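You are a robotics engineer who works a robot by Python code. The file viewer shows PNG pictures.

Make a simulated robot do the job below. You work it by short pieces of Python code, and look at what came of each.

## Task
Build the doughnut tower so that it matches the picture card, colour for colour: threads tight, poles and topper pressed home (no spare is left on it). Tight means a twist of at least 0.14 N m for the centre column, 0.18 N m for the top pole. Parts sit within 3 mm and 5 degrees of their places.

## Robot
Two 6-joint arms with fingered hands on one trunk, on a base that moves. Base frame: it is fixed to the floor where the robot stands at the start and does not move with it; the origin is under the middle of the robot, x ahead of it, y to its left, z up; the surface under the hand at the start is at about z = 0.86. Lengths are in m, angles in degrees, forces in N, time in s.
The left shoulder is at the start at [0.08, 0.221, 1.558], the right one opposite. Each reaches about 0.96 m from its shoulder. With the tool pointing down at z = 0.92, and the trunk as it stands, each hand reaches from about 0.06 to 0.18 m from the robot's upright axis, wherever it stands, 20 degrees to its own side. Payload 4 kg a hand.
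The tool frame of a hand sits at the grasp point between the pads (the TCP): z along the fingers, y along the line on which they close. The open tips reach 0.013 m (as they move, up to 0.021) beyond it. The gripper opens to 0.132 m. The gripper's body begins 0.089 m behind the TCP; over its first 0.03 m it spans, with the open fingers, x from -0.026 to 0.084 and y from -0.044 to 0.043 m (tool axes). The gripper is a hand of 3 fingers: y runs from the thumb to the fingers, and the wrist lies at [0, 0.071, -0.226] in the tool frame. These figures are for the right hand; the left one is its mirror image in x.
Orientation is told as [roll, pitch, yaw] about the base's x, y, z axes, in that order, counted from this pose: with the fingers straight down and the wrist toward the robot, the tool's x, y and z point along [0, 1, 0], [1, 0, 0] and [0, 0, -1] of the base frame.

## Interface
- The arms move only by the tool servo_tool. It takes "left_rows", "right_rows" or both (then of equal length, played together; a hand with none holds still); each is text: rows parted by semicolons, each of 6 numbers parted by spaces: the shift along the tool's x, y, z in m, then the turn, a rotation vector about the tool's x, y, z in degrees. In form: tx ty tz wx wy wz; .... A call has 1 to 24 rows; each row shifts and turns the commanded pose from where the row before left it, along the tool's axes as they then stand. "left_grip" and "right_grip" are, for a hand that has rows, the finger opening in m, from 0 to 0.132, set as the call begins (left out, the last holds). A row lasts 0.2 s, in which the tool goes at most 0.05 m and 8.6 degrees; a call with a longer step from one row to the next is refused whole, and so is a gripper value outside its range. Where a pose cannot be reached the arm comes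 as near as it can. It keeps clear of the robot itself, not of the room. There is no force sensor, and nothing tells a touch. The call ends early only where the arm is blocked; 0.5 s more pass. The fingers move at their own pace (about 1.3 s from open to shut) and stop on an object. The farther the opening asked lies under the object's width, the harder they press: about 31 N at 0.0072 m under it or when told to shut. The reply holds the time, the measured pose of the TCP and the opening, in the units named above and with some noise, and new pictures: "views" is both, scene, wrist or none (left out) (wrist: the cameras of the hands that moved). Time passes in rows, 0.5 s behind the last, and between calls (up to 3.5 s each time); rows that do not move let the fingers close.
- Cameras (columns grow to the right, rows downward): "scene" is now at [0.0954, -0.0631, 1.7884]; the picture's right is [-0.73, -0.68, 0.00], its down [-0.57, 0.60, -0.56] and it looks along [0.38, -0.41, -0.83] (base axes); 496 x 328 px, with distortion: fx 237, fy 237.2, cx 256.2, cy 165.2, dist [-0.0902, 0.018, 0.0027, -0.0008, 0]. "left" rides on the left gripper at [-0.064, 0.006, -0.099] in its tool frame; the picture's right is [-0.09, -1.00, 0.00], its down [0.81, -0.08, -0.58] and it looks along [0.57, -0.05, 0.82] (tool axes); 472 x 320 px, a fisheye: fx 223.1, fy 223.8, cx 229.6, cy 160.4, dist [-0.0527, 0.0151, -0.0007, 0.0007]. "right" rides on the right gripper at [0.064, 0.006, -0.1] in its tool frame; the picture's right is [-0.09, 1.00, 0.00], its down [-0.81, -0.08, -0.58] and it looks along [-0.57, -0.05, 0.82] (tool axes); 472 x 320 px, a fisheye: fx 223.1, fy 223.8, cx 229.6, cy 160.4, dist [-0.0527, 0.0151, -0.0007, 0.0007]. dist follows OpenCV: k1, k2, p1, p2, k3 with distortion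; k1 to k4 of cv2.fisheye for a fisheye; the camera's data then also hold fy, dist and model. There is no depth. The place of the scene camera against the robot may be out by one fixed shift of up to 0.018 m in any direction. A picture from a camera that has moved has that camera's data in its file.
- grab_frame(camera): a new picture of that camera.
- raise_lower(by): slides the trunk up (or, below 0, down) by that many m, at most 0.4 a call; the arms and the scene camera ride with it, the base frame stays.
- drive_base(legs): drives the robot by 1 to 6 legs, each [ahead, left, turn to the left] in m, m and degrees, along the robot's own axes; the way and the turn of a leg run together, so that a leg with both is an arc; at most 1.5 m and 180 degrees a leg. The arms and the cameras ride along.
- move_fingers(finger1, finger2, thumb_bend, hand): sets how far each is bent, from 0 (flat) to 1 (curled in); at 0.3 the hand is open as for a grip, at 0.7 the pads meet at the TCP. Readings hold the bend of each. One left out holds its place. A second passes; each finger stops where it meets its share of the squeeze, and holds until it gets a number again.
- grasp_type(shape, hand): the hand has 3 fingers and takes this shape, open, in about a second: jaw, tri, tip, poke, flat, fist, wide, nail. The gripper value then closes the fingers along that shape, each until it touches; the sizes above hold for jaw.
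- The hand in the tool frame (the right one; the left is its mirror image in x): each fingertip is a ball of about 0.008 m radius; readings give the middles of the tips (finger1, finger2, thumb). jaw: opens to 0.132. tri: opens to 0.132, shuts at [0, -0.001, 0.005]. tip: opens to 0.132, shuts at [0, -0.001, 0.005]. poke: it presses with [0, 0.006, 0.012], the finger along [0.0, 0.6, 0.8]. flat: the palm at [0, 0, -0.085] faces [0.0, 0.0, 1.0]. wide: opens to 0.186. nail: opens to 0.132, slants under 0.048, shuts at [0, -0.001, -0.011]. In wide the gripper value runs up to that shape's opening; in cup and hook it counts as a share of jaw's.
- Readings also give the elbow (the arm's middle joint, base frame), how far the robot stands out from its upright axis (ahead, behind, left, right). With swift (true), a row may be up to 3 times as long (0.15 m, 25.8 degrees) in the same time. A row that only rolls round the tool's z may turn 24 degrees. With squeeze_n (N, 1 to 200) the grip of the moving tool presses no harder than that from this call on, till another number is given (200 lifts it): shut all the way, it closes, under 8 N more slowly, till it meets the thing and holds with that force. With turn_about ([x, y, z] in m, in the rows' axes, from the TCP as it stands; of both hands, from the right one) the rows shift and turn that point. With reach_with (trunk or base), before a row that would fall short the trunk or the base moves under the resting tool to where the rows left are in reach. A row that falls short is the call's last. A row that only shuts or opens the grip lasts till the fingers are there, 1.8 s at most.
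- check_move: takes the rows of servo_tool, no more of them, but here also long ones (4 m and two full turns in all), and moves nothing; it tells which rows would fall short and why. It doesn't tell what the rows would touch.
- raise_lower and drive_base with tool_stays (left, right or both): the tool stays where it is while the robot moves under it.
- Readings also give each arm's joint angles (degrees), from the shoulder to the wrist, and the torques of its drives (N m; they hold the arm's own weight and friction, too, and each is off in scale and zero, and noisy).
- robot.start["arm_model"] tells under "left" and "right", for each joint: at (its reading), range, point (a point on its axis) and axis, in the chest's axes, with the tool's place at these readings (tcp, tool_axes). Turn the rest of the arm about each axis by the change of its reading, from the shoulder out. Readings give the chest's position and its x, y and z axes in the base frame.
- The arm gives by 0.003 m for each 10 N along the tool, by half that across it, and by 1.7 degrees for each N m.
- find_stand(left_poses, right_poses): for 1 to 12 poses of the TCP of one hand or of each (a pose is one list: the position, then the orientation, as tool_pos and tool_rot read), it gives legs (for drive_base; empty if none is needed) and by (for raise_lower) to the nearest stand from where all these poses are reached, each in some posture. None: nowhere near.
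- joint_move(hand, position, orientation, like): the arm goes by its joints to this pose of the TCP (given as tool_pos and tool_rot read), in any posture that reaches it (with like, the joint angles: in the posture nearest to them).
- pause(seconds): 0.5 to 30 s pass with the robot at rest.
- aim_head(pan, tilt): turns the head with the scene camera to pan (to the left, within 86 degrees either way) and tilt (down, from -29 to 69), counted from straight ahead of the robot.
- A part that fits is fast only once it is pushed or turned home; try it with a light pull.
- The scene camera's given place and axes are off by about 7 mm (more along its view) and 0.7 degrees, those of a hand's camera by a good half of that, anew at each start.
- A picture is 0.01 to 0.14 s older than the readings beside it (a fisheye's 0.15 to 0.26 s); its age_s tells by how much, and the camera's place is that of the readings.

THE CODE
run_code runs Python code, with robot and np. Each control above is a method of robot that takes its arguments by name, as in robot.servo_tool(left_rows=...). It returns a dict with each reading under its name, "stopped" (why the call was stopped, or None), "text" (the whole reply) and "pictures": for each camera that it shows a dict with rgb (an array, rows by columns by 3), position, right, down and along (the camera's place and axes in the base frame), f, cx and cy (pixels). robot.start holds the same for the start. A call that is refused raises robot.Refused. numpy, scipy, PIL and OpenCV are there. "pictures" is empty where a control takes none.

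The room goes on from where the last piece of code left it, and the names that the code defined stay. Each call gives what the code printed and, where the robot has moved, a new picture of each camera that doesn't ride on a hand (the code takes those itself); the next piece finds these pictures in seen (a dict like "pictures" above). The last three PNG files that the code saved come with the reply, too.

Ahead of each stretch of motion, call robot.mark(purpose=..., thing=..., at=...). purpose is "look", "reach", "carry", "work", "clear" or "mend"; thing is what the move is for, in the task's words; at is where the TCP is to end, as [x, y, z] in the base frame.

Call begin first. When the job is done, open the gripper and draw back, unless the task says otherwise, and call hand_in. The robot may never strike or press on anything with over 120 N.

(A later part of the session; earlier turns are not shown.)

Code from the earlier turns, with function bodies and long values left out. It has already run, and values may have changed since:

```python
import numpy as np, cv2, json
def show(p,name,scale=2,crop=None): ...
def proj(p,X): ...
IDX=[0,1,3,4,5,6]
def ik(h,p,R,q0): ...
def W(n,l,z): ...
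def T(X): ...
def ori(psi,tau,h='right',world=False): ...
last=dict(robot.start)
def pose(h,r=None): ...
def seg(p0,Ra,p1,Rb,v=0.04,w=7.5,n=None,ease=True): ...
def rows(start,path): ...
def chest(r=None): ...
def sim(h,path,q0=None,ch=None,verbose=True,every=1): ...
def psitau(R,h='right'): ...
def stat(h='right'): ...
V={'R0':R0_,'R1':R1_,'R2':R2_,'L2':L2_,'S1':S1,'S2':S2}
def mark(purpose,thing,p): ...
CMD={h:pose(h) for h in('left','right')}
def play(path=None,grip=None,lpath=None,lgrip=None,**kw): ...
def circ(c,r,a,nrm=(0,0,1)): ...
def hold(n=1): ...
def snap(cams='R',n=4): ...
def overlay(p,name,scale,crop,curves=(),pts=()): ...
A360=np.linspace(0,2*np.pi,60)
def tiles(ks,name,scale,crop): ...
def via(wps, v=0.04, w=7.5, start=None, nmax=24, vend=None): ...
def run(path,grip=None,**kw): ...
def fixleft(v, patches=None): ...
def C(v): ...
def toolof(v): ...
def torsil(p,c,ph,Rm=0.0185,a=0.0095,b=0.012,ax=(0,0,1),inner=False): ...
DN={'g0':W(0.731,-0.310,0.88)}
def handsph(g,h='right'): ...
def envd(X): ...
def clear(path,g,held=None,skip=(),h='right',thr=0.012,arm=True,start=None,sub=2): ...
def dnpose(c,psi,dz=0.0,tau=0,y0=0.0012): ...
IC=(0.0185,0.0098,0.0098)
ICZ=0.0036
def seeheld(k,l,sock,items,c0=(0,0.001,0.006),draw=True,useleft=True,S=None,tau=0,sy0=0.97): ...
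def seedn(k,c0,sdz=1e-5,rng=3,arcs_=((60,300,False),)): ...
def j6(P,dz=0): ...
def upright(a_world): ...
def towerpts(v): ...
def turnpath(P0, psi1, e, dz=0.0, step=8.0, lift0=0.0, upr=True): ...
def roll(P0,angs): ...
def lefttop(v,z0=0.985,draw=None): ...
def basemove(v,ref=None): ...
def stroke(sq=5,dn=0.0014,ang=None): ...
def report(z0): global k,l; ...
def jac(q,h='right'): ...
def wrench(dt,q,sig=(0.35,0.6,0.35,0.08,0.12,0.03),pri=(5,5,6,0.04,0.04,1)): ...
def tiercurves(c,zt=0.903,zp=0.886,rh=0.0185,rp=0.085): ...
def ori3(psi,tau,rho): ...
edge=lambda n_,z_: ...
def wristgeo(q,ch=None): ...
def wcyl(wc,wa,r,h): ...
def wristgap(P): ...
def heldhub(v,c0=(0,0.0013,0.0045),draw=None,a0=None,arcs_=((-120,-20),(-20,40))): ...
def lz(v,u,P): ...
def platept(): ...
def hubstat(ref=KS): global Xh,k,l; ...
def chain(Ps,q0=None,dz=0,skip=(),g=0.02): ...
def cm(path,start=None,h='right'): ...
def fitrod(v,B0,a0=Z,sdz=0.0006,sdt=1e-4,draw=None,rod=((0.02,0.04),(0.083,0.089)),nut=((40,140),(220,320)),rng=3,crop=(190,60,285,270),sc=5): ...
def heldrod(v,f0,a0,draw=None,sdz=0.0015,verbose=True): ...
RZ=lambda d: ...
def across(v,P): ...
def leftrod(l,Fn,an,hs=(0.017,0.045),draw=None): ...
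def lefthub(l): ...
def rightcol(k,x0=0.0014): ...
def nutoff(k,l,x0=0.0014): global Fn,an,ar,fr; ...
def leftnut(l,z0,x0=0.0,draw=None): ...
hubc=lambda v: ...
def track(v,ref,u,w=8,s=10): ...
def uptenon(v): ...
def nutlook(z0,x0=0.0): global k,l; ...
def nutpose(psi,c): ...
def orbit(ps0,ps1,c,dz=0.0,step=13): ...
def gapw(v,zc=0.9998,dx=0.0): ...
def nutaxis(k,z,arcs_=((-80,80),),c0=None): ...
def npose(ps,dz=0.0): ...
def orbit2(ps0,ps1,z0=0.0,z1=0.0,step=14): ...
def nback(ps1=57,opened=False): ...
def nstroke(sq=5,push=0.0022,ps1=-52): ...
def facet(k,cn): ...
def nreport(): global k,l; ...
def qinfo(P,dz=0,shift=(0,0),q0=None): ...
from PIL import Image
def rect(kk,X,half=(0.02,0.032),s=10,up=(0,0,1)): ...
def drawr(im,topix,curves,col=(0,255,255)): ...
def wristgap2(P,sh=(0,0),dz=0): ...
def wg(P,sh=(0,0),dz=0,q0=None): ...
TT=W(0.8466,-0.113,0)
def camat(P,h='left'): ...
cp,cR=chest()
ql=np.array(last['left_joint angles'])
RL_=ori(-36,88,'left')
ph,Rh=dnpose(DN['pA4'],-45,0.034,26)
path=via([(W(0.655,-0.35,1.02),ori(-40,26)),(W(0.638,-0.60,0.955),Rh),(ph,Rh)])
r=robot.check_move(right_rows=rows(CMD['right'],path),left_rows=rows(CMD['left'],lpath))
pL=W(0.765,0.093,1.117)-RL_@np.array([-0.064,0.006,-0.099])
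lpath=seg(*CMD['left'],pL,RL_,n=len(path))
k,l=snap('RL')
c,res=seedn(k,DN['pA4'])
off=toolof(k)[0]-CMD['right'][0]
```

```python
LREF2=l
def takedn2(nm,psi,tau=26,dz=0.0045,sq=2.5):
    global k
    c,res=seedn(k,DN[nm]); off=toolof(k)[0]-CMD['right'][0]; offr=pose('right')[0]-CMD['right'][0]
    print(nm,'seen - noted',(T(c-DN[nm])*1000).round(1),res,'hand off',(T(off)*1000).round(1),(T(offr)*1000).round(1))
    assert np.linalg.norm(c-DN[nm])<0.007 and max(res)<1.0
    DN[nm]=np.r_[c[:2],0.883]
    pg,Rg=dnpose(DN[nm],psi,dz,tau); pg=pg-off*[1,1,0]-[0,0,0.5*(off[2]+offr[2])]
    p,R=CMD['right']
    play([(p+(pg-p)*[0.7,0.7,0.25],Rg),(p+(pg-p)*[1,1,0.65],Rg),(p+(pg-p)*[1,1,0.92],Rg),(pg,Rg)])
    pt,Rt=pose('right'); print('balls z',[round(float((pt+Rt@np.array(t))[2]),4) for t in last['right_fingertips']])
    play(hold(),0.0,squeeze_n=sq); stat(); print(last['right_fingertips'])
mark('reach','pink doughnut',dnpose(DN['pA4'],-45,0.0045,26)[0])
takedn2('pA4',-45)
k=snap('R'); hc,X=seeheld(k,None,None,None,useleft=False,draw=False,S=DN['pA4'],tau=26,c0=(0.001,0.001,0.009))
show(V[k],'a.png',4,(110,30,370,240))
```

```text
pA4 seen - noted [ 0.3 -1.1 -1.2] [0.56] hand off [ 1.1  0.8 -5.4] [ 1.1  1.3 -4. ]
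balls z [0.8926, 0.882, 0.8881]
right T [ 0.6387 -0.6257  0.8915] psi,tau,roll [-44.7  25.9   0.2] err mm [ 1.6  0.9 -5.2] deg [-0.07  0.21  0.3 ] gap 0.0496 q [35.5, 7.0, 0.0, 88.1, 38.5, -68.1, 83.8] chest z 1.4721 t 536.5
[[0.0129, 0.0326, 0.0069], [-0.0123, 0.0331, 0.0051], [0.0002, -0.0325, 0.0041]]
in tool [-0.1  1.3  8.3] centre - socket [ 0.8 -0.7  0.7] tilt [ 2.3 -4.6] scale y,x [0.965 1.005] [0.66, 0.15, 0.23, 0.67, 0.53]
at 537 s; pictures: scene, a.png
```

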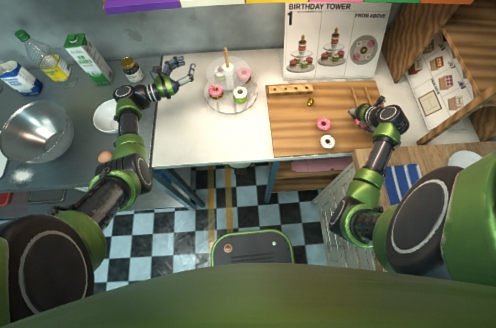

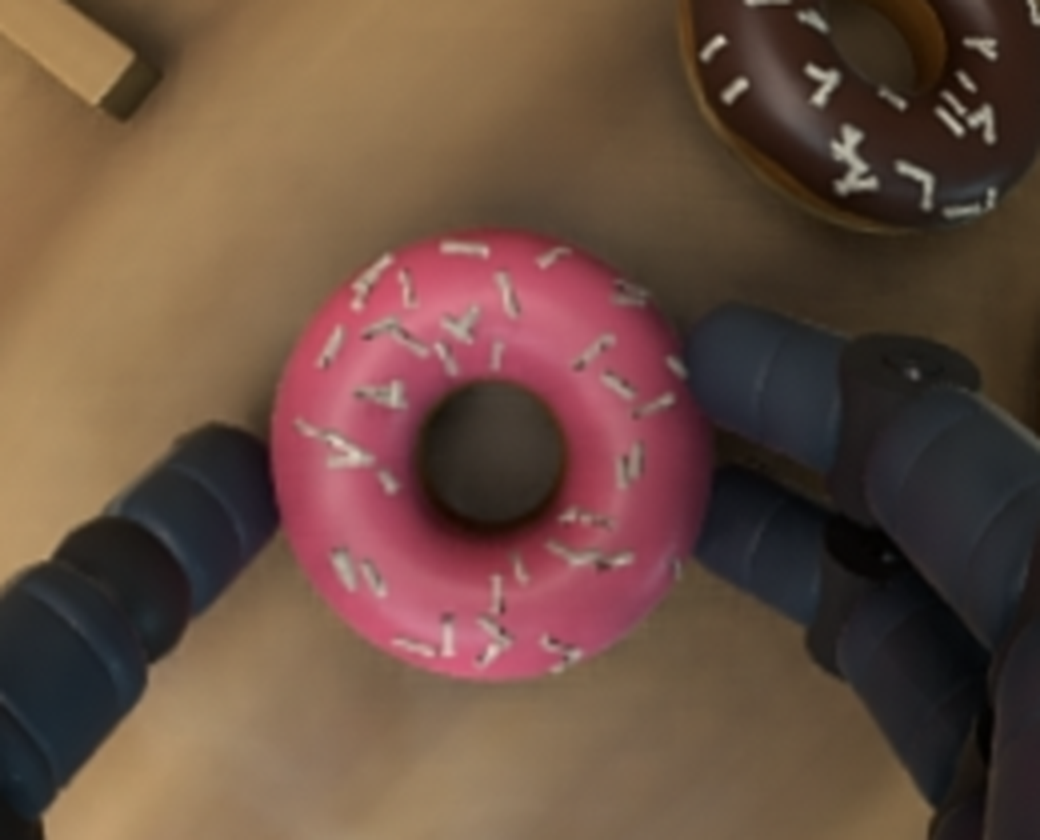

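```python
def heldring(hc,tau=26):
    ax=np.array([np.sin(np.radians(tau)),0,-np.cos(np.radians(tau))]); return np.c_[circ(hc,0.0170,np.arange(0,360,30),ax),np.full(12,0.0122)]
PSI,TAU=-5,36
def carrytop(nm,thing,hc,mids,short=0.043,zc=1.117,go_=True):
    Rg=ori(PSI,TAU); ph=TT+W(-short,0,zc)-Rg@hc+[0,0,0.003]
    p,R=CMD['right']
    path=via([(p+[0,0,0.03],R)]+list(mids)+[(ph+W(-0.03,-0.035,-0.004),Rg),(ph,Rg)])
    b=clear(path,0.05,held=heldring(hc),skip=(nm,'tray','table'),thr=0.03); qs=sim('right',path,verbose=False); print(np.round([q[5] for q in qs]),wg(path[-1]))
    t=cm(path[:24]); print(t[:40])
    assert min(v[0] for v in b.values())>0.002 and min(q[5] for q in qs)>-114.5 and t.startswith('every')
    if not go_: return path
    mark('carry',thing,TT+[0,0,REST2[nm]]-ori(PSI,27)@hc)
    DN.pop(nm); run(path); stat()
REST2={'pA4':1.024,'wB2':1.0485,'cA5':1.073}
path=carrytop('pA4','pink doughnut',hc,[(W(0.67,-0.45,1.03),ori(-28,31))],go_=False)
```

```text
rows 19 near: shelf 5mm(18,camera), cA5 19mm(0,finger), toppole 19mm(18,held) q_end [-21.  30.  92.  23. -74. 106.]
[-70. -73. -75. -77. -78. -79. -80. -80. -81. -81. -82. -82. -82. -82. -81. -80. -78. -76. -74.]   89  j6 -74
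every row is in reach
right fingertips a
at 537 s; pictures: scene
```

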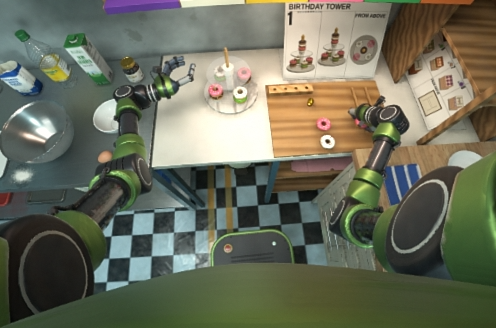

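```python
carrytop('pA4','pink doughnut',hc,[(W(0.67,-0.45,1.03),ori(-28,31))],zc=1.114); print(last['right_fingertips'])
k,l,s=snap('RLS')
hc2,X=seeheld(k,None,None,None,useleft=False,draw=False,S=TT+[0,0,1.0985],tau=26,c0=hc)
pole=[circ(TT+[0,0,z],r_,A360) for z,r_ in((1.0985,0.004),(1.0885,0.006),(1.0115,0.0203))]
overlay(C(k),'a.png',4,(110,0,370,240),pole)
overlay(C(l),'b.png',6,(300,0,460,170),pole+[circ(X,0.0285,A360,toolof(k)[1]@np.array([0.438,0,-0.899]))])
show(V[s],'c.png',5,(150,0,330,140))
```

```text
rows 19 near: shelf 8mm(18,camera), toppole 17mm(18,held), cA5 19mm(0,finger) q_end [-21.  29.  91.  23. -74. 106.]
[-70. -73. -75. -77. -78. -79. -80. -80. -81. -81. -82. -82. -82. -81. -81. -80. -78. -76. -74.]   89  j6 -74
every row is in reach
right fingertips a
right T [ 0.7991 -0.1105  1.1198] psi,tau,roll [-4.8 35.9  0. ] err mm [ 0.2  0.7 -4. ] deg [0.01 0.1  0.2 ] gap 0.0474 q [-20.9, 28.5, 0.0, 92.7, 23.2, -74.5, 106.1] chest z 1.4731 t 541.5
[[0.0119, 0.0308, 0.0053], [-0.012, 0.0313, 0.0054], [0.0002, -0.0325, 0.0041]]
in tool [-1.1  1.   8.9] centre - socket [-44.6   2.3  14.9] tilt [-6.5 -1. ] scale y,x [0.922 0.998] [0.55, 0.49, 0.19, 0.77, 0.16]
at 541 s; pictures: scene, a.png, b.png, c.png
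```

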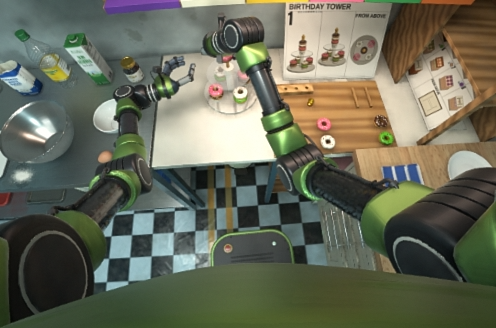

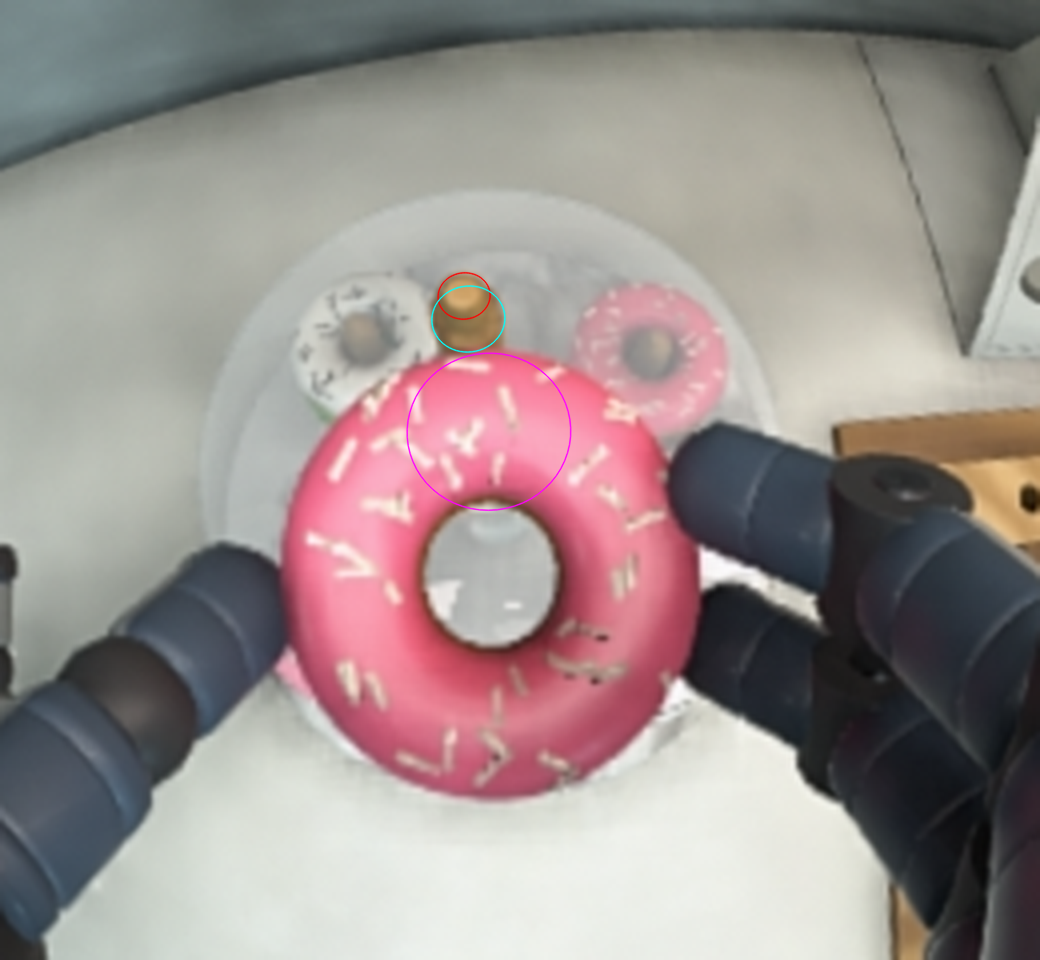

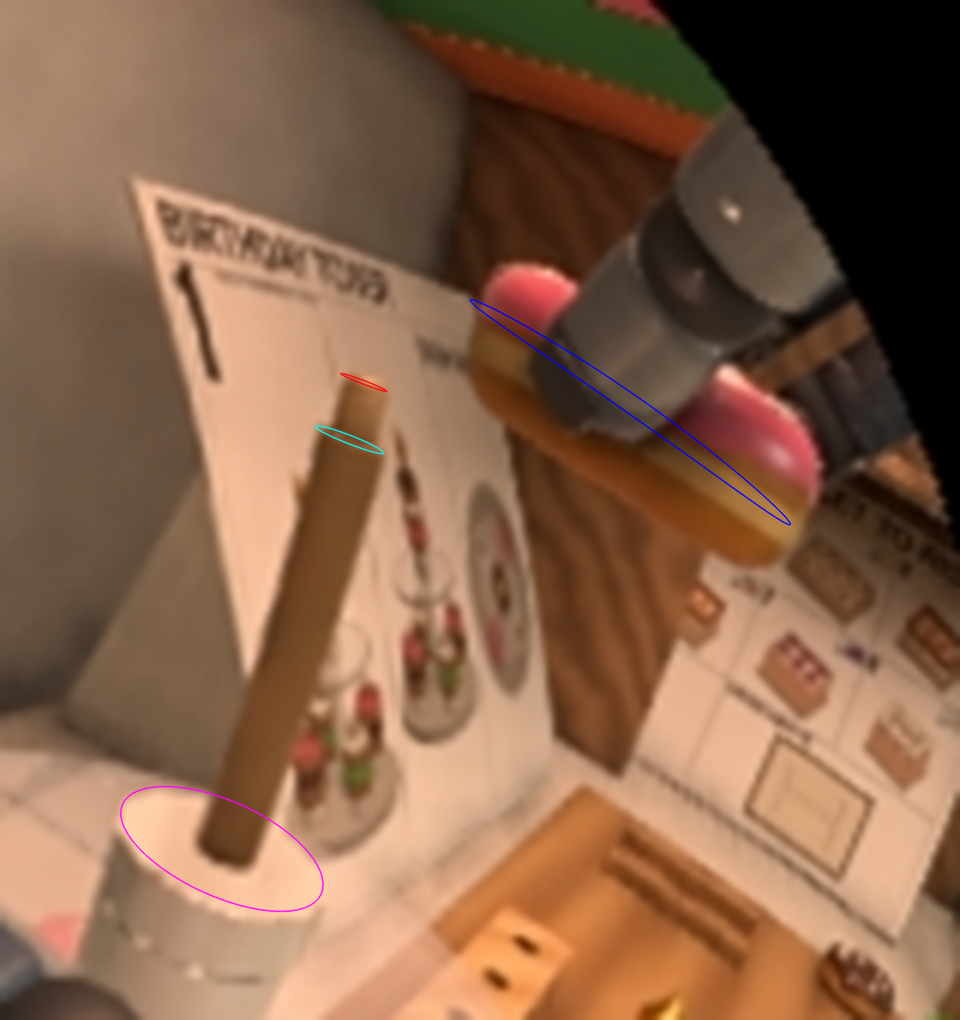

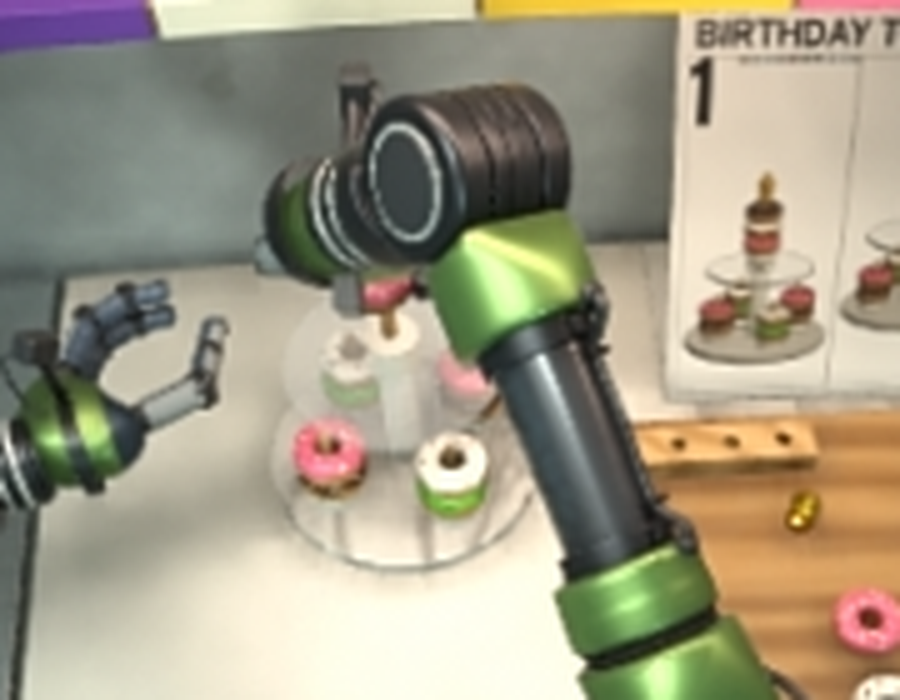

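```python
def sideview(l,name='b.png',Xc=None,half=(0.06,0.035),s=9,curves=()):
    Xc=TT+W(-0.02,0,1.10) if Xc is None else Xc
    im,tp=rect(l,Xc,half,s)
    drawr(im,tp,[np.array([TT+W(-0.075,0,z),TT+W(0.03,0,z)]) for z in(1.0985,)],(255,255,0))
    drawr(im,tp,[circ(TT+[0,0,z],r_,A360) for z,r_ in((1.0985,0.004),(1.0885,0.006))]+list(curves))
    Image.fromarray(im).save(name)
sideview(l)
```

```text
at 541 s; pictures: b.png
```

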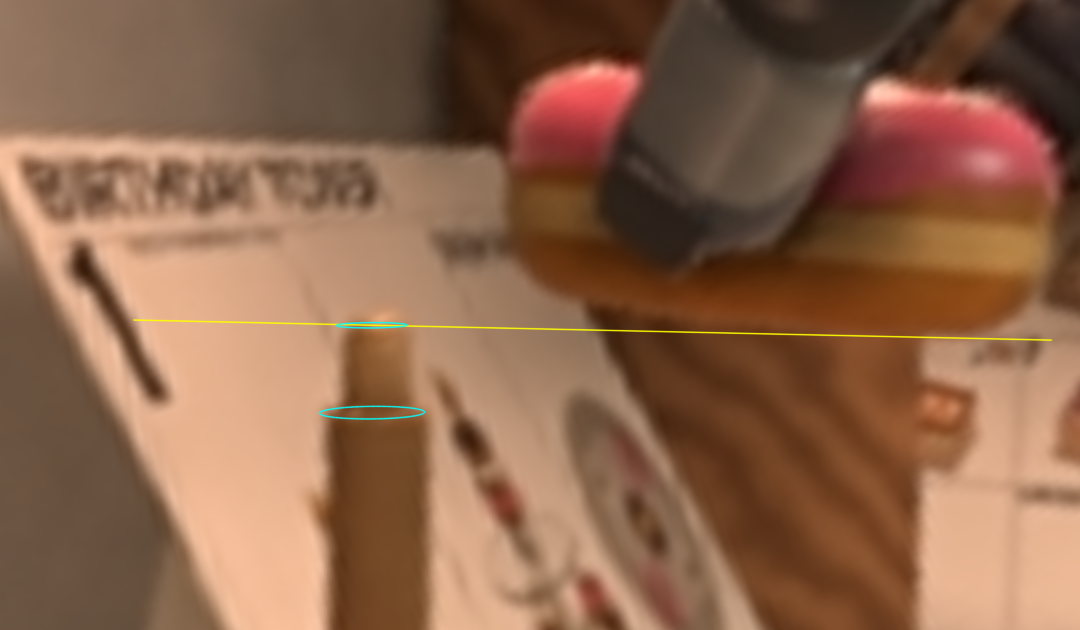

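```python
p,R=CMD['right']; d=(TT+W(-0.0003,0.0003,0)-X)*[1,1,0]
path=[(p+d*u+[0,0,z],R) for u,z in((0.12,0.003),(0.45,0.0048),(0.82,0.0048),(1,0.004))]
b=clear(path,0.048,held=heldring(hc2),thr=0.02)
play(path); stat(); print(last['right_fingertips'])
k,l=snap('RL')
hc2,X=seeheld(k,None,None,None,useleft=False,draw=False,S=TT+[0,0,1.0985],tau=26,c0=hc2,sy0=0.93)
overlay(C(k),'a.png',6,(160,60,310,220),pole[:2]); sideview(l)
```

```text
rows 4 near: shelf 3mm(1,camera), toppole 8mm(3,held) q_end [-19.  35.  81.  25. -71. 103.]
right T [ 0.8435 -0.113   1.1244] psi,tau,roll [-5. 36.  0.] err mm [ 0.2  0.3 -3.4] deg [-0. -0.  0.] gap 0.0474 q [-19.0, 34.7, 0.0, 82.9, 25.0, -71.8, 103.0] chest z 1.4731 t 542.7
[[0.0119, 0.0308, 0.0053], [-0.012, 0.0313, 0.0054], [0.0002, -0.0325, 0.0041]]
in tool [-1.4  0.9  9.3] centre - socket [ 0.3  0.1 17.3] tilt [-6.2 -1.1] scale y,x [0.924 0.998] [0.24, 0.35, 0.19, 0.76, 0.15]
at 543 s; pictures: scene, a.png, b.png
```

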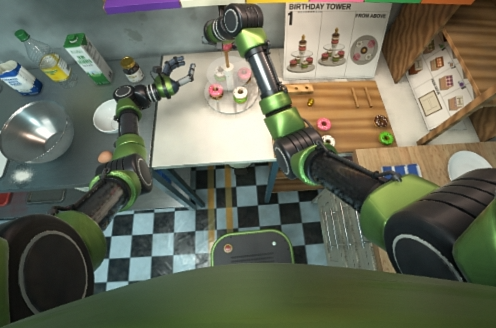

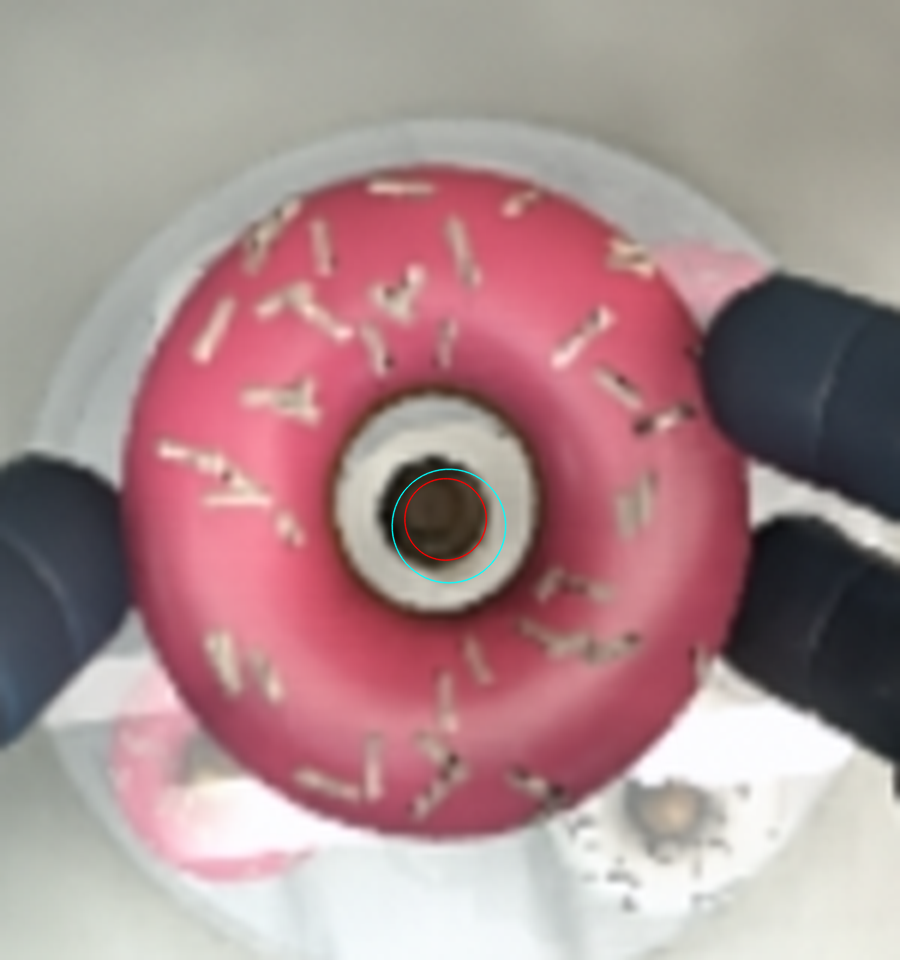

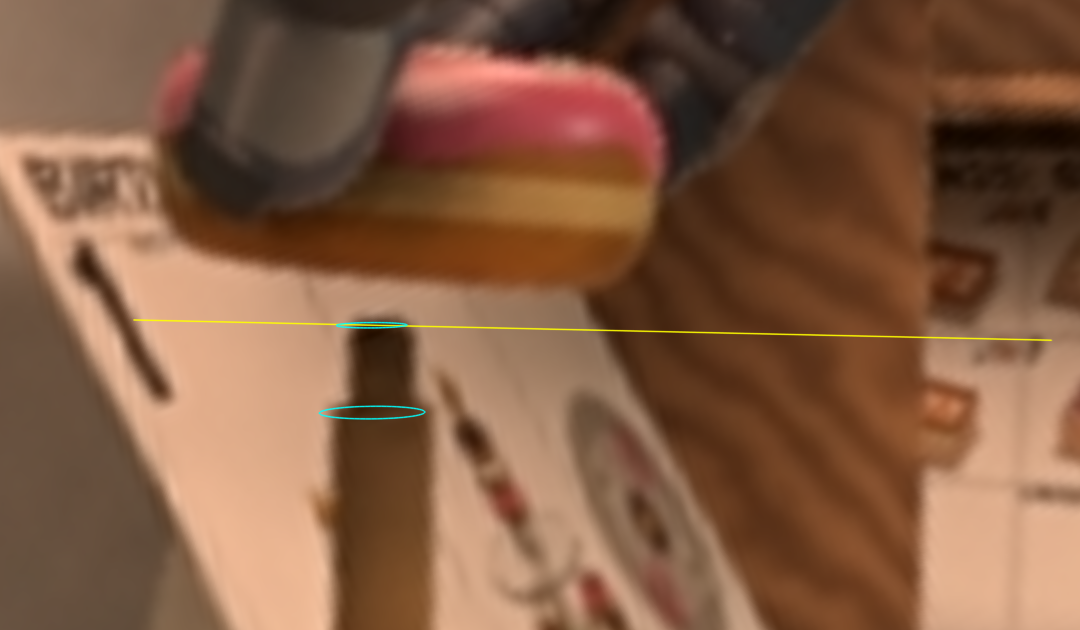

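```python
def slidetop(X,hc,rest,extra=(0,0),tau1=30.5,psi=None,vmax=0.016):
    p,R=CMD['right']; c0=p+R@hc; d=TT+W(*extra,0)-X; d[2]=rest-X[2]; ps,t0,_=psitau(R,'right')
    n=max(4,int(np.ceil(-d[2]/vmax*1.3))); us=np.arange(1,n+1)/n; us=0.3*us+0.7*(3*us**2-2*us**3); path=[]
    for u in us:
        w=np.clip((u*-d[2]-0.008)/min(0.045,-d[2]-0.008),0,1); Ru=ori(ps,t0+(tau1-t0)*w); path.append((c0+d*[1,1,u]-Ru@hc,Ru))
    b=clear(path,0.048,thr=0.02); assert min(v[0] for v in b.values())>0.002
    play(path); stat(); print(last['right_fingertips'])
slidetop(X,hc2,1.0248,extra=(0.0006,0.0012))
k,l=snap('RL')
hc3,X=seeheld(k,None,None,None,useleft=False,draw=False,S=TT+[0,0,1.024],tau=29,c0=hc2,sy0=0.93)
overlay(C(k),'a.png',5,(140,20,330,220),pole[:2]); sideview(l,Xc=TT+[0,0,1.04],half=(0.05,0.07),s=7,curves=[pole[2]])
```

```text
rows 8 near: shelf 7mm(0,camera), topnut 11mm(7,finger), toppole 17mm(2,finger) q_end [-18.  35.  68.  29. -64.  99.]
right T [ 0.844  -0.111   1.0347] psi,tau,roll [-4.9 30.4 -0.3] err mm [-0.4  1.3 -2.5] deg [0.31 0.07 0.1 ] gap 0.0474 q [-18.2, 34.0, 0.0, 70.3, 29.1, -64.3, 99.0] chest z 1.4731 t 544.8
[[0.0119, 0.0308, 0.0053], [-0.012, 0.0313, 0.0054], [0.0002, -0.0325, 0.0041]]
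in tool [-1.8  0.7  9.6] centre - socket [-0.8 -0.5  0.6] tilt [-1.4  3.2] scale y,x [0.926 0.999] [0.98, 0.32, 0.19, 0.29, 0.74]
at 545 s; pictures: scene, a.png, b.png
```

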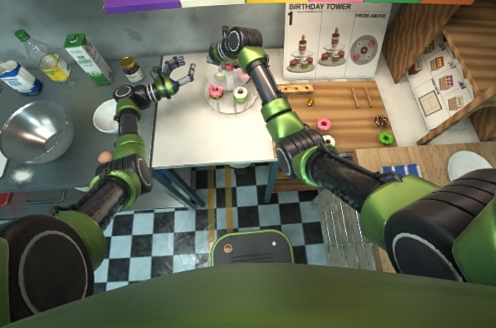

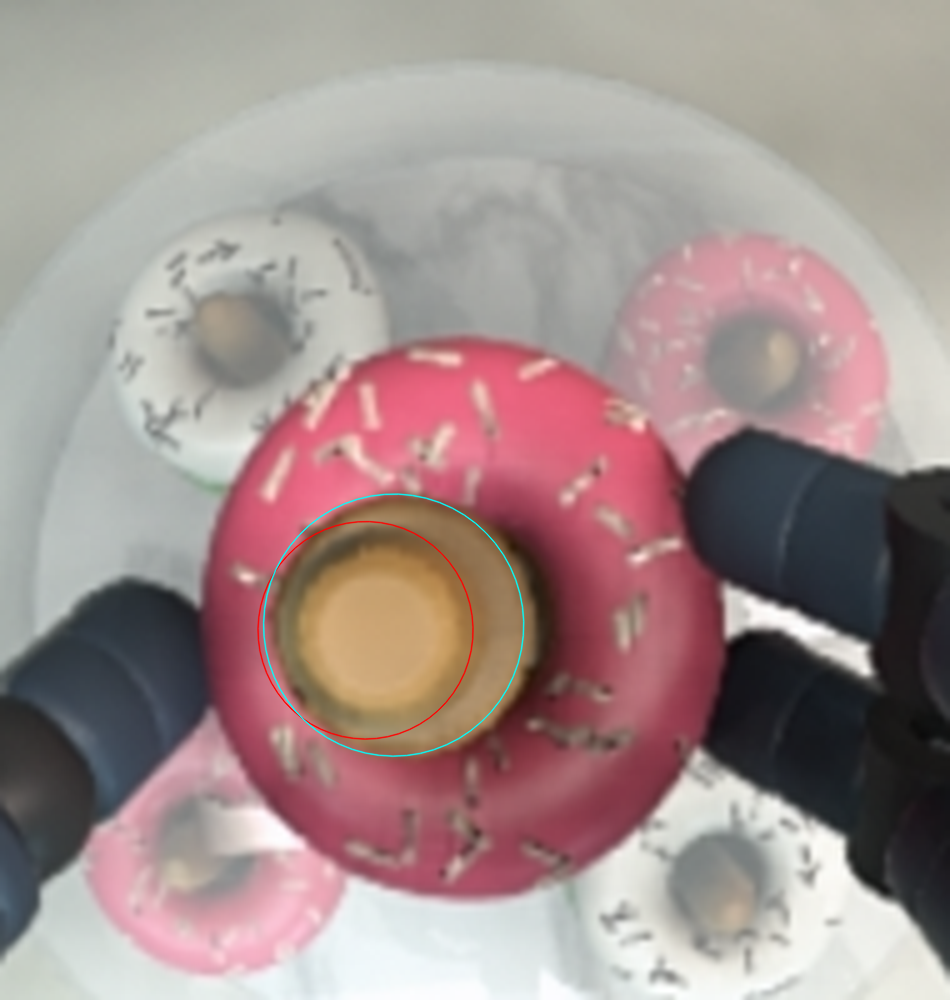

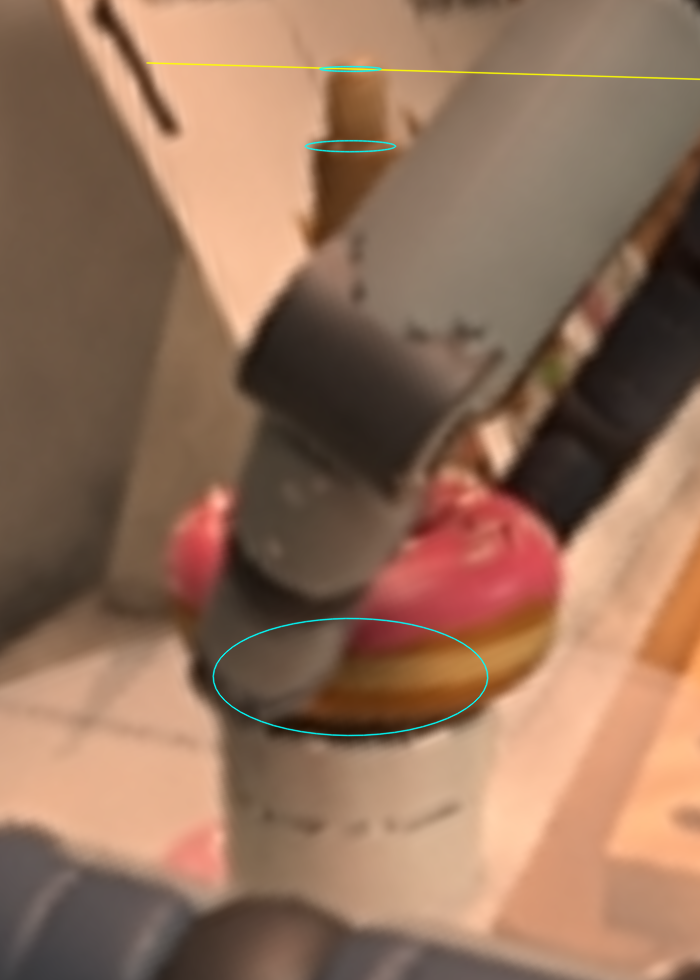

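```python
p,R=CMD['right']; play([(p+W(0.001,0,-0.002),R)]); stat()
ka,la=snap('RL')
mark('clear','pink doughnut',W(0.775,-0.118,1.05))
play(hold(),0.07,squeeze_n=8); stat()
k,l=snap('RL')
a,_=rect(la,TT+[0,0,1.03],(0.04,0.04),7); b_,tp=rect(l,TT+[0,0,1.03],(0.04,0.04),7); drawr(b_,tp,[pole[2]]); Image.fromarray(np.hstack([a,b_])).save('b.png')
tiles([ka,k],'a.png',4,(160,60,310,220))
```

```text
right T [ 0.8439 -0.1123  1.0325] psi,tau,roll [-4.9 30.5 -0.4] err mm [-1.5  0.  -2.7] deg [ 0.4  -0.03  0.1 ] gap 0.0474 q [-18.2, 34.2, 0.0, 69.8, 29.2, -64.0, 98.7] chest z 1.4731 t 545.4
right T [ 0.8441 -0.112   1.0321] psi,tau,roll [-4.9 30.5 -0.4] err mm [-1.2  0.3 -3.1] deg [ 0.4  -0.03  0.1 ] gap 0.0678 q [-18.2, 34.2, 0.0, 69.7, 29.3, -63.9, 98.7] chest z 1.4731 t 546.5
at 547 s; pictures: scene, b.png, a.png
```

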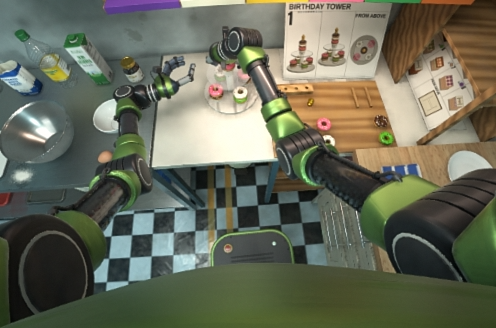

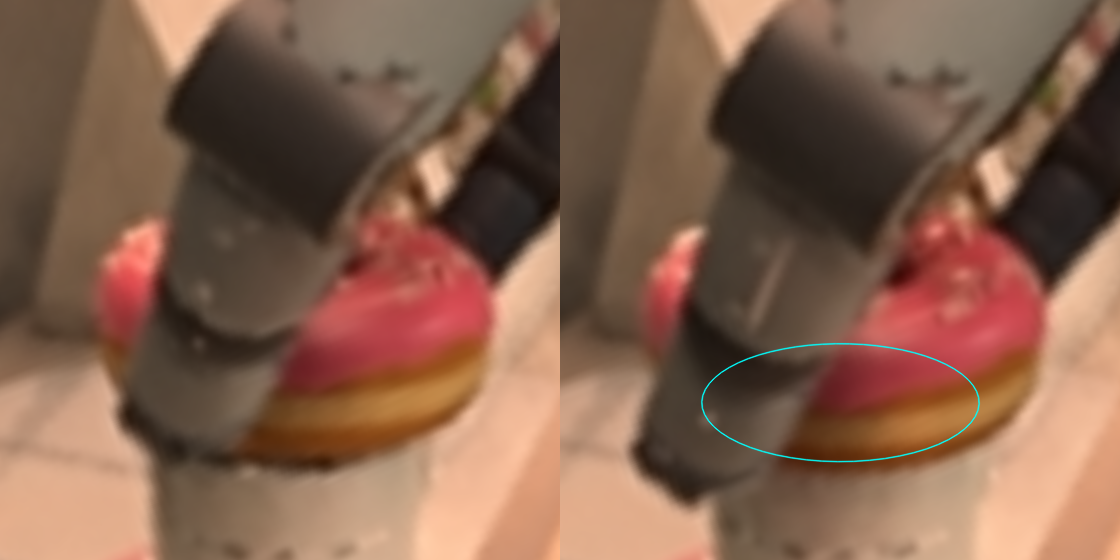

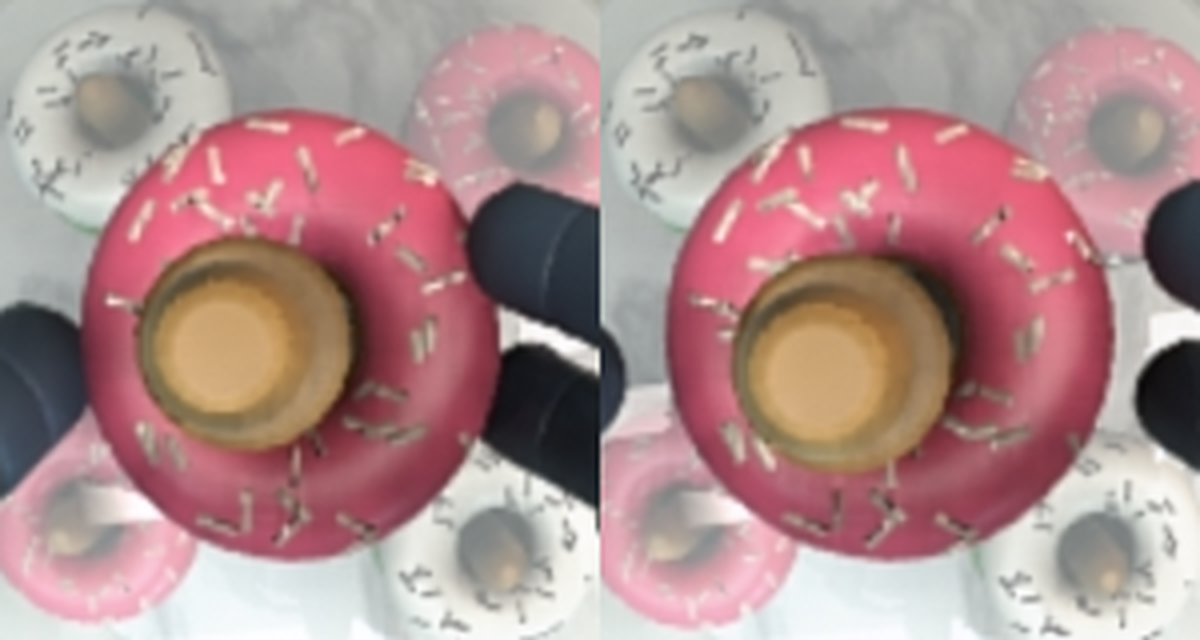

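```python
def todn3(nm,psi,thing,placed,zp,mids,go_=True,g=0.066):
    global k,l
    DN[placed]=TT+[0,0,zp]; p,R=CMD['right']; ph,Rh=dnpose(DN[nm],psi,0.034,26)
    path=via([(p+W(-0.025,0,0.008),R),(p+W(-0.075,-0.012,0.012),R)]+list(mids)+[(ph+[0,0,0.025]+W(0.008,0.015,0),Rh),(ph,Rh)])
    b=clear(path,0.068,thr=0.03,sub=3); qs=sim('right',path,verbose=False); print(np.round([q[5] for q in qs])); t=cm(path[:24]); print(t[:30],len(path))
    assert min(v[0] for v in b.values())>0.003 and min(q[5] for q in qs)>-114.5 and t.startswith('every')
    mark('reach',thing,dnpose(DN[nm],psi,0.0045,26)[0])
    run(path,squeeze_n=8); stat()
    k,l=snap('RL')
    c,res=seedn(k,DN[nm]); print('seen - noted',(T(c-DN[nm])*1000).round(1),res)
    overlay(C(k),'a.png',3,(110,30,370,240),[torsil(C(k),c+[0,0,ICZ],A360,*IC,inner=i) for i in(False,True)])
    sideview(l,Xc=TT+[0,0,1.05],half=(0.05,0.06),s=6,curves=[pole[2]])
todn3('wB2',-5,'white doughnut','T0',1.024,[(W(0.66,-0.29,1.02),ori(-5,28))])
```

```text
rows 17 near: T0 5mm(0,finger), wB2 18mm(16,finger), topnut 19mm(0,finger), toppole 27mm(0,finger), hub 28mm(0,finger) q_end [ 31.  -7. 108.  47. -96.  62.]
[-65. -67. -70. -72. -74. -77. -79. -82. -84. -86. -89. -91. -94. -96. -97. -97. -96.]
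every row is in reach
right fi 17
right T [ 0.5599 -0.4674  0.9181] psi,tau,roll [-4.4 25.9 -0.4] err mm [ 0.4 -1.3 -3.4] deg [0.41 0.07 0.6 ] gap 0.0683 q [31.2, -7.3, 0.0, 108.0, 47.1, -96.5, 61.6] chest z 1.4709 t 550.9
seen - noted [ 1.7  0.4 -1. ] [0.84]
at 551 s; pictures: scene, a.png, b.png
```

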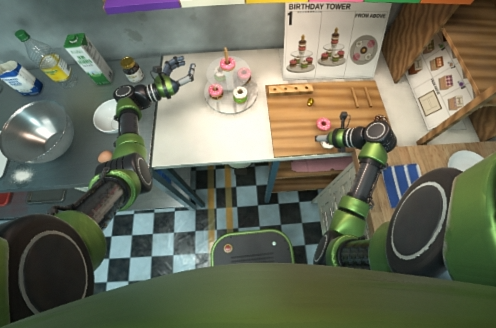

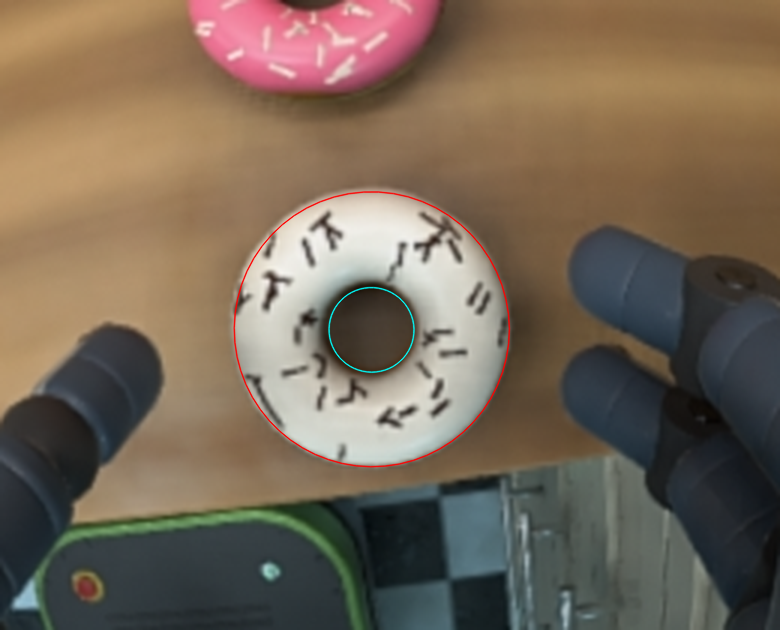

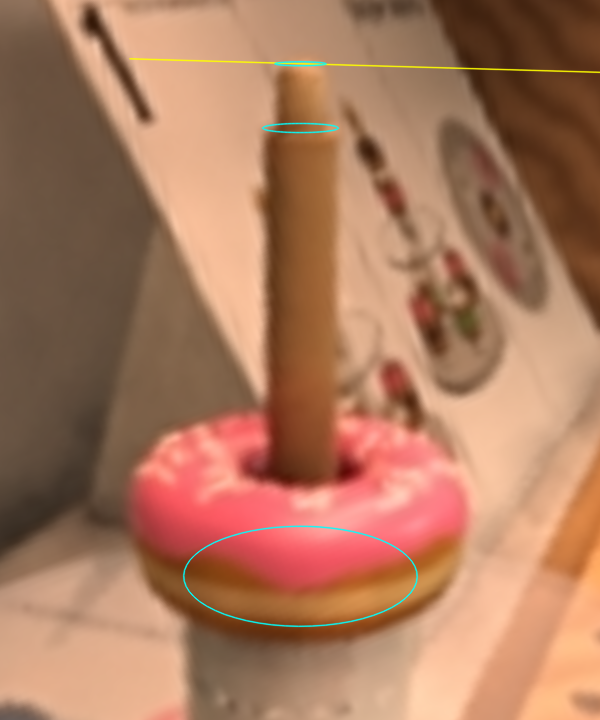

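```python
takedn2('wB2',-5)
k=snap('R'); hc,X=seeheld(k,None,None,None,useleft=False,draw=False,S=DN['wB2'],tau=26,c0=(0.0,0.001,0.009))
show(V[k],'a.png',4,(110,30,370,240))
```

```text
wB2 seen - noted [ 1.7  0.4 -1. ] [0.84] hand off [ 0.9  0.  -4.4] [ 0.4 -1.3 -3.4]
balls z [0.8928, 0.8818, 0.8884]
right T [ 0.5616 -0.4656  0.8922] psi,tau,roll [-4.4 25.9 -0.4] err mm [ 1.3  0.1 -3.7] deg [0.41 0.07 0.6 ] gap 0.0509 q [31.0, -7.4, 0.0, 103.9, 46.9, -93.4, 58.6] chest z 1.4709 t 553.6
[[0.012, 0.0329, 0.0049], [-0.0114, 0.0335, 0.0047], [0.0003, -0.0335, 0.004]]
in tool [-0.3  1.1  8.5] centre - socket [ 0.5 -1.   0.7] tilt [ 4.6 -2.6] scale y,x [0.968 1.002] [0.97, 0.87, 0.25, 0.72, 0.5]
at 554 s; pictures: scene, a.png
```

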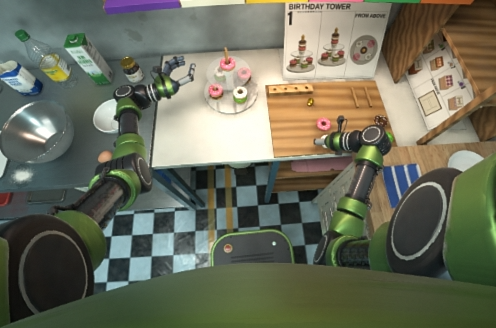

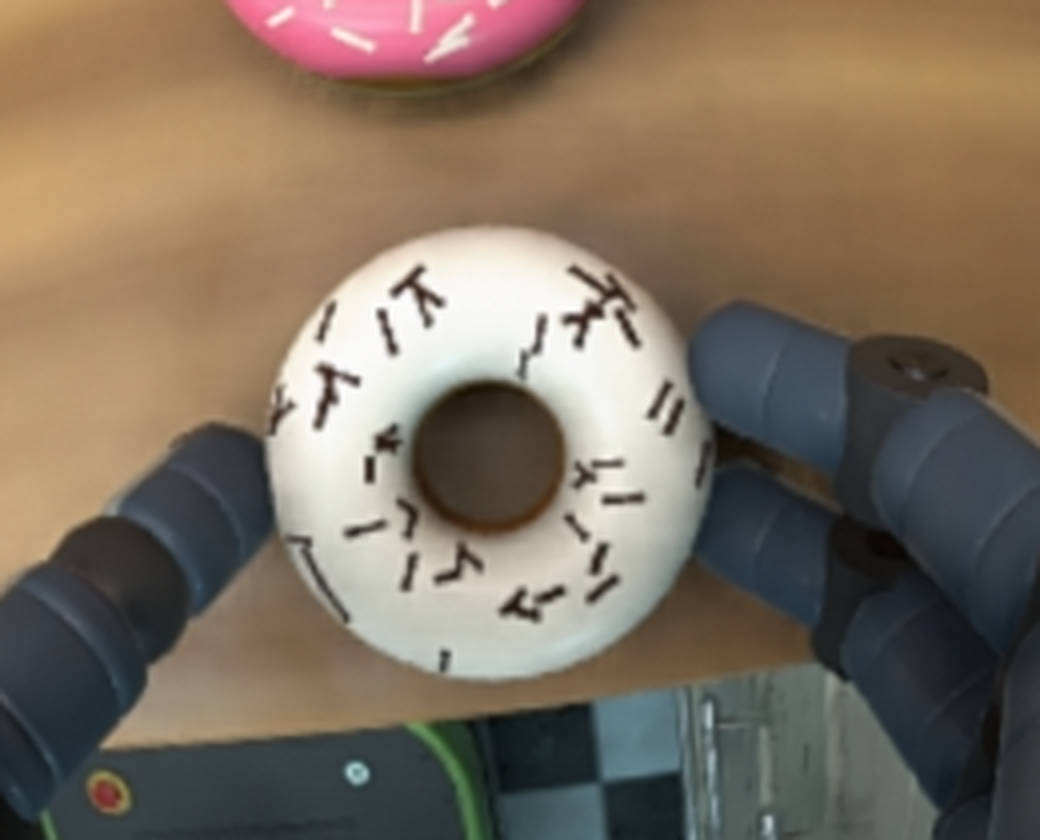

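```python
POVER=W(0.8440,-0.1122,1.1282)
def carryover(nm,thing,hc,mids):
    global k,l,hc2,X
    Rg=ori(PSI,TAU); p,R=CMD['right']
    path=via([(p+[0,0,0.03],R)]+list(mids)+[(POVER+W(-0.085,-0.035,-0.005),Rg),(POVER+W(-0.04,-0.003,0.0005),Rg),(POVER,Rg)])
    b=clear(path,0.05,held=heldring(hc),skip=(nm,'tray','table'),thr=0.03); qs=sim('right',path,verbose=False); print(np.round([q[5] for q in qs]),wg(path[-1]))
    t=cm(path[:24]); print(t[:30]); print([T(P[0]).round(4).tolist() for P in path[-5:]])
    assert min(v[0] for v in b.values())>0.002 and min(q[5] for q in qs)>-114.5 and t.startswith('every') and len(path)<=24
    mark('carry',thing,TT+[0,0,REST2[nm]]-ori(PSI,30.5)@hc)
    DN.pop(nm); run(path); stat(); print(last['right_fingertips'])
    k,l=snap('RL')
    hc2,X=seeheld(k,None,None,None,useleft=False,draw=False,S=TT+[0,0,1.0985],tau=29,c0=hc,sy0=0.93)
    overlay(C(k),'a.png',5,(160,60,310,220),pole[:2]); sideview(l,s=7)
carryover('wB2','white doughnut',hc,[(W(0.64,-0.31,1.03),ori(-5,31))])
```

```text
rows 18 near: shelf 3mm(16,camera), toppole 9mm(17,held), pA2 21mm(0,held) q_end [-19.  36.  81.  25. -71. 103.]
[-95. -97. -97. -95. -92. -89. -87. -86. -85. -84. -83. -82. -81. -79. -78. -75. -73. -71.]   45  j6 -71
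every row is in reach
right fi
[[0.7548, -0.1509, 1.1223], [0.7754, -0.1326, 1.1262], [0.797, -0.1177, 1.1285], [0.8242, -0.1127, 1.1285], [0.844, -0.1122, 1.1282]]
right T [ 0.843  -0.1114  1.1261] psi,tau,roll [-4.4 36.   0. ] err mm [-1.   0.8 -2.1] deg [-0.  -0.   0.6] gap 0.047 q [-19.1, 34.7, 0.0, 82.8, 25.2, -71.8, 102.7] chest z 1.4721 t 558.4
[[0.0119, 0.0306, 0.0049], [-0.0124, 0.0335, 0.0055], [-0.0002, -0.0317, 0.0035]]
in tool [-1.6  1.5  9.6] centre - socket [ 1.2  1.8 16.1] tilt [-5.7 -0.7] scale y,x [0.925 0.994] [0.38, 0.62, 0.38, 0.47, 0.8]
at 558 s; pictures: scene, a.png, b.png
```

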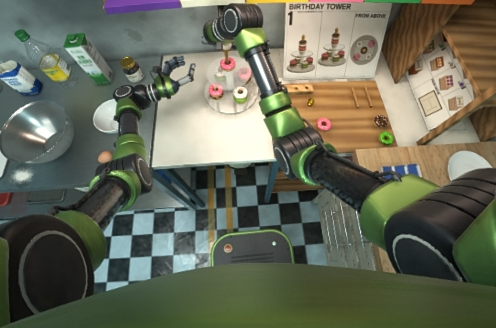

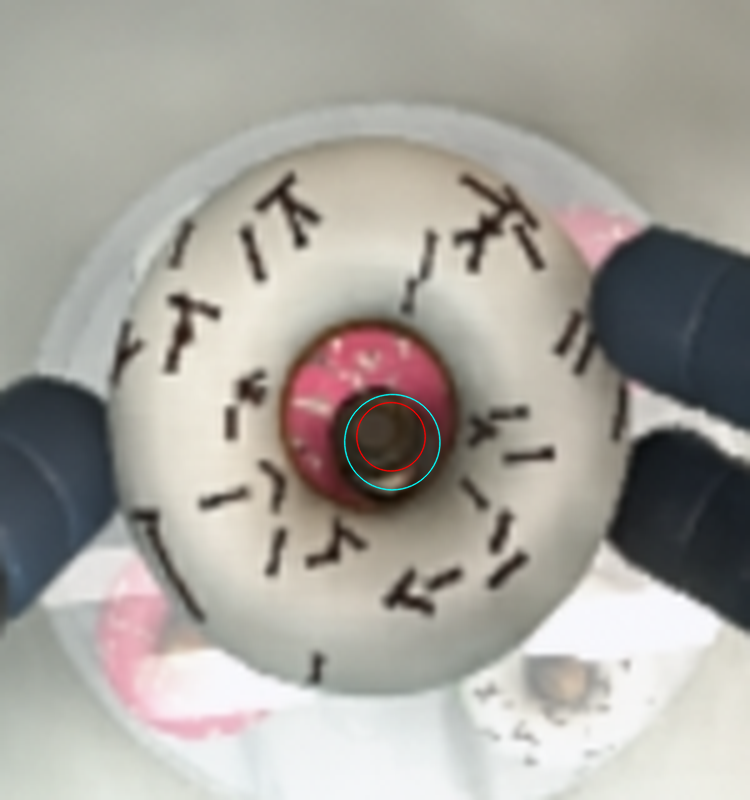

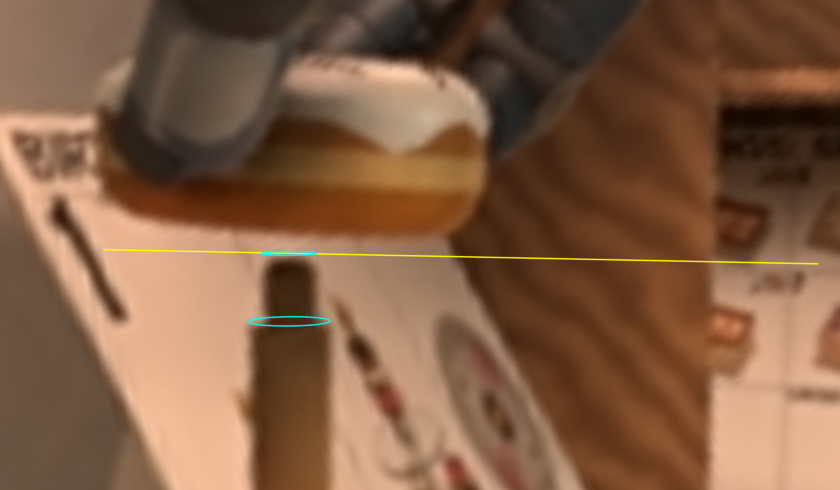

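```python
slidetop(X,hc2,X[2]-0.0683,extra=(0.0017,0.0012),tau1=31)
k,l=snap('RL')
hc3,X=seeheld(k,None,None,None,useleft=False,draw=False,S=TT+[0,0,1.0485],tau=29,c0=hc2,sy0=0.93)
overlay(C(k),'a.png',4,(140,20,330,220),pole[:2]); sideview(l,Xc=TT+[0,0,1.05],half=(0.05,0.06),s=7,curves=[pole[2]])
```

```text
rows 6 near: shelf 7mm(0,camera), T0 10mm(5,finger), toppole 17mm(2,finger) q_end [-18.  36.  72.  28. -67. 100.]
right T [ 0.8466 -0.1129  1.0579] psi,tau,roll [-4.5 30.8 -0.3] err mm [ 1.3 -0.1 -2.3] deg [0.32 0.17 0.5 ] gap 0.0467 q [-18.1, 34.7, 0.0, 73.0, 28.7, -67.2, 100.1] chest z 1.4721 t 560.1
[[0.0119, 0.0306, 0.0049], [-0.0124, 0.0335, 0.0055], [-0.0002, -0.0317, 0.0035]]
in tool [-1.   1.8  9.2] centre - socket [ 2.7 -1.9 -0. ] tilt [-0.1 -1.8] scale y,x [0.926 1.003] [0.52, 0.83, 0.33, 0.84, 1.69]
at 560 s; pictures: scene, a.png, b.png
```

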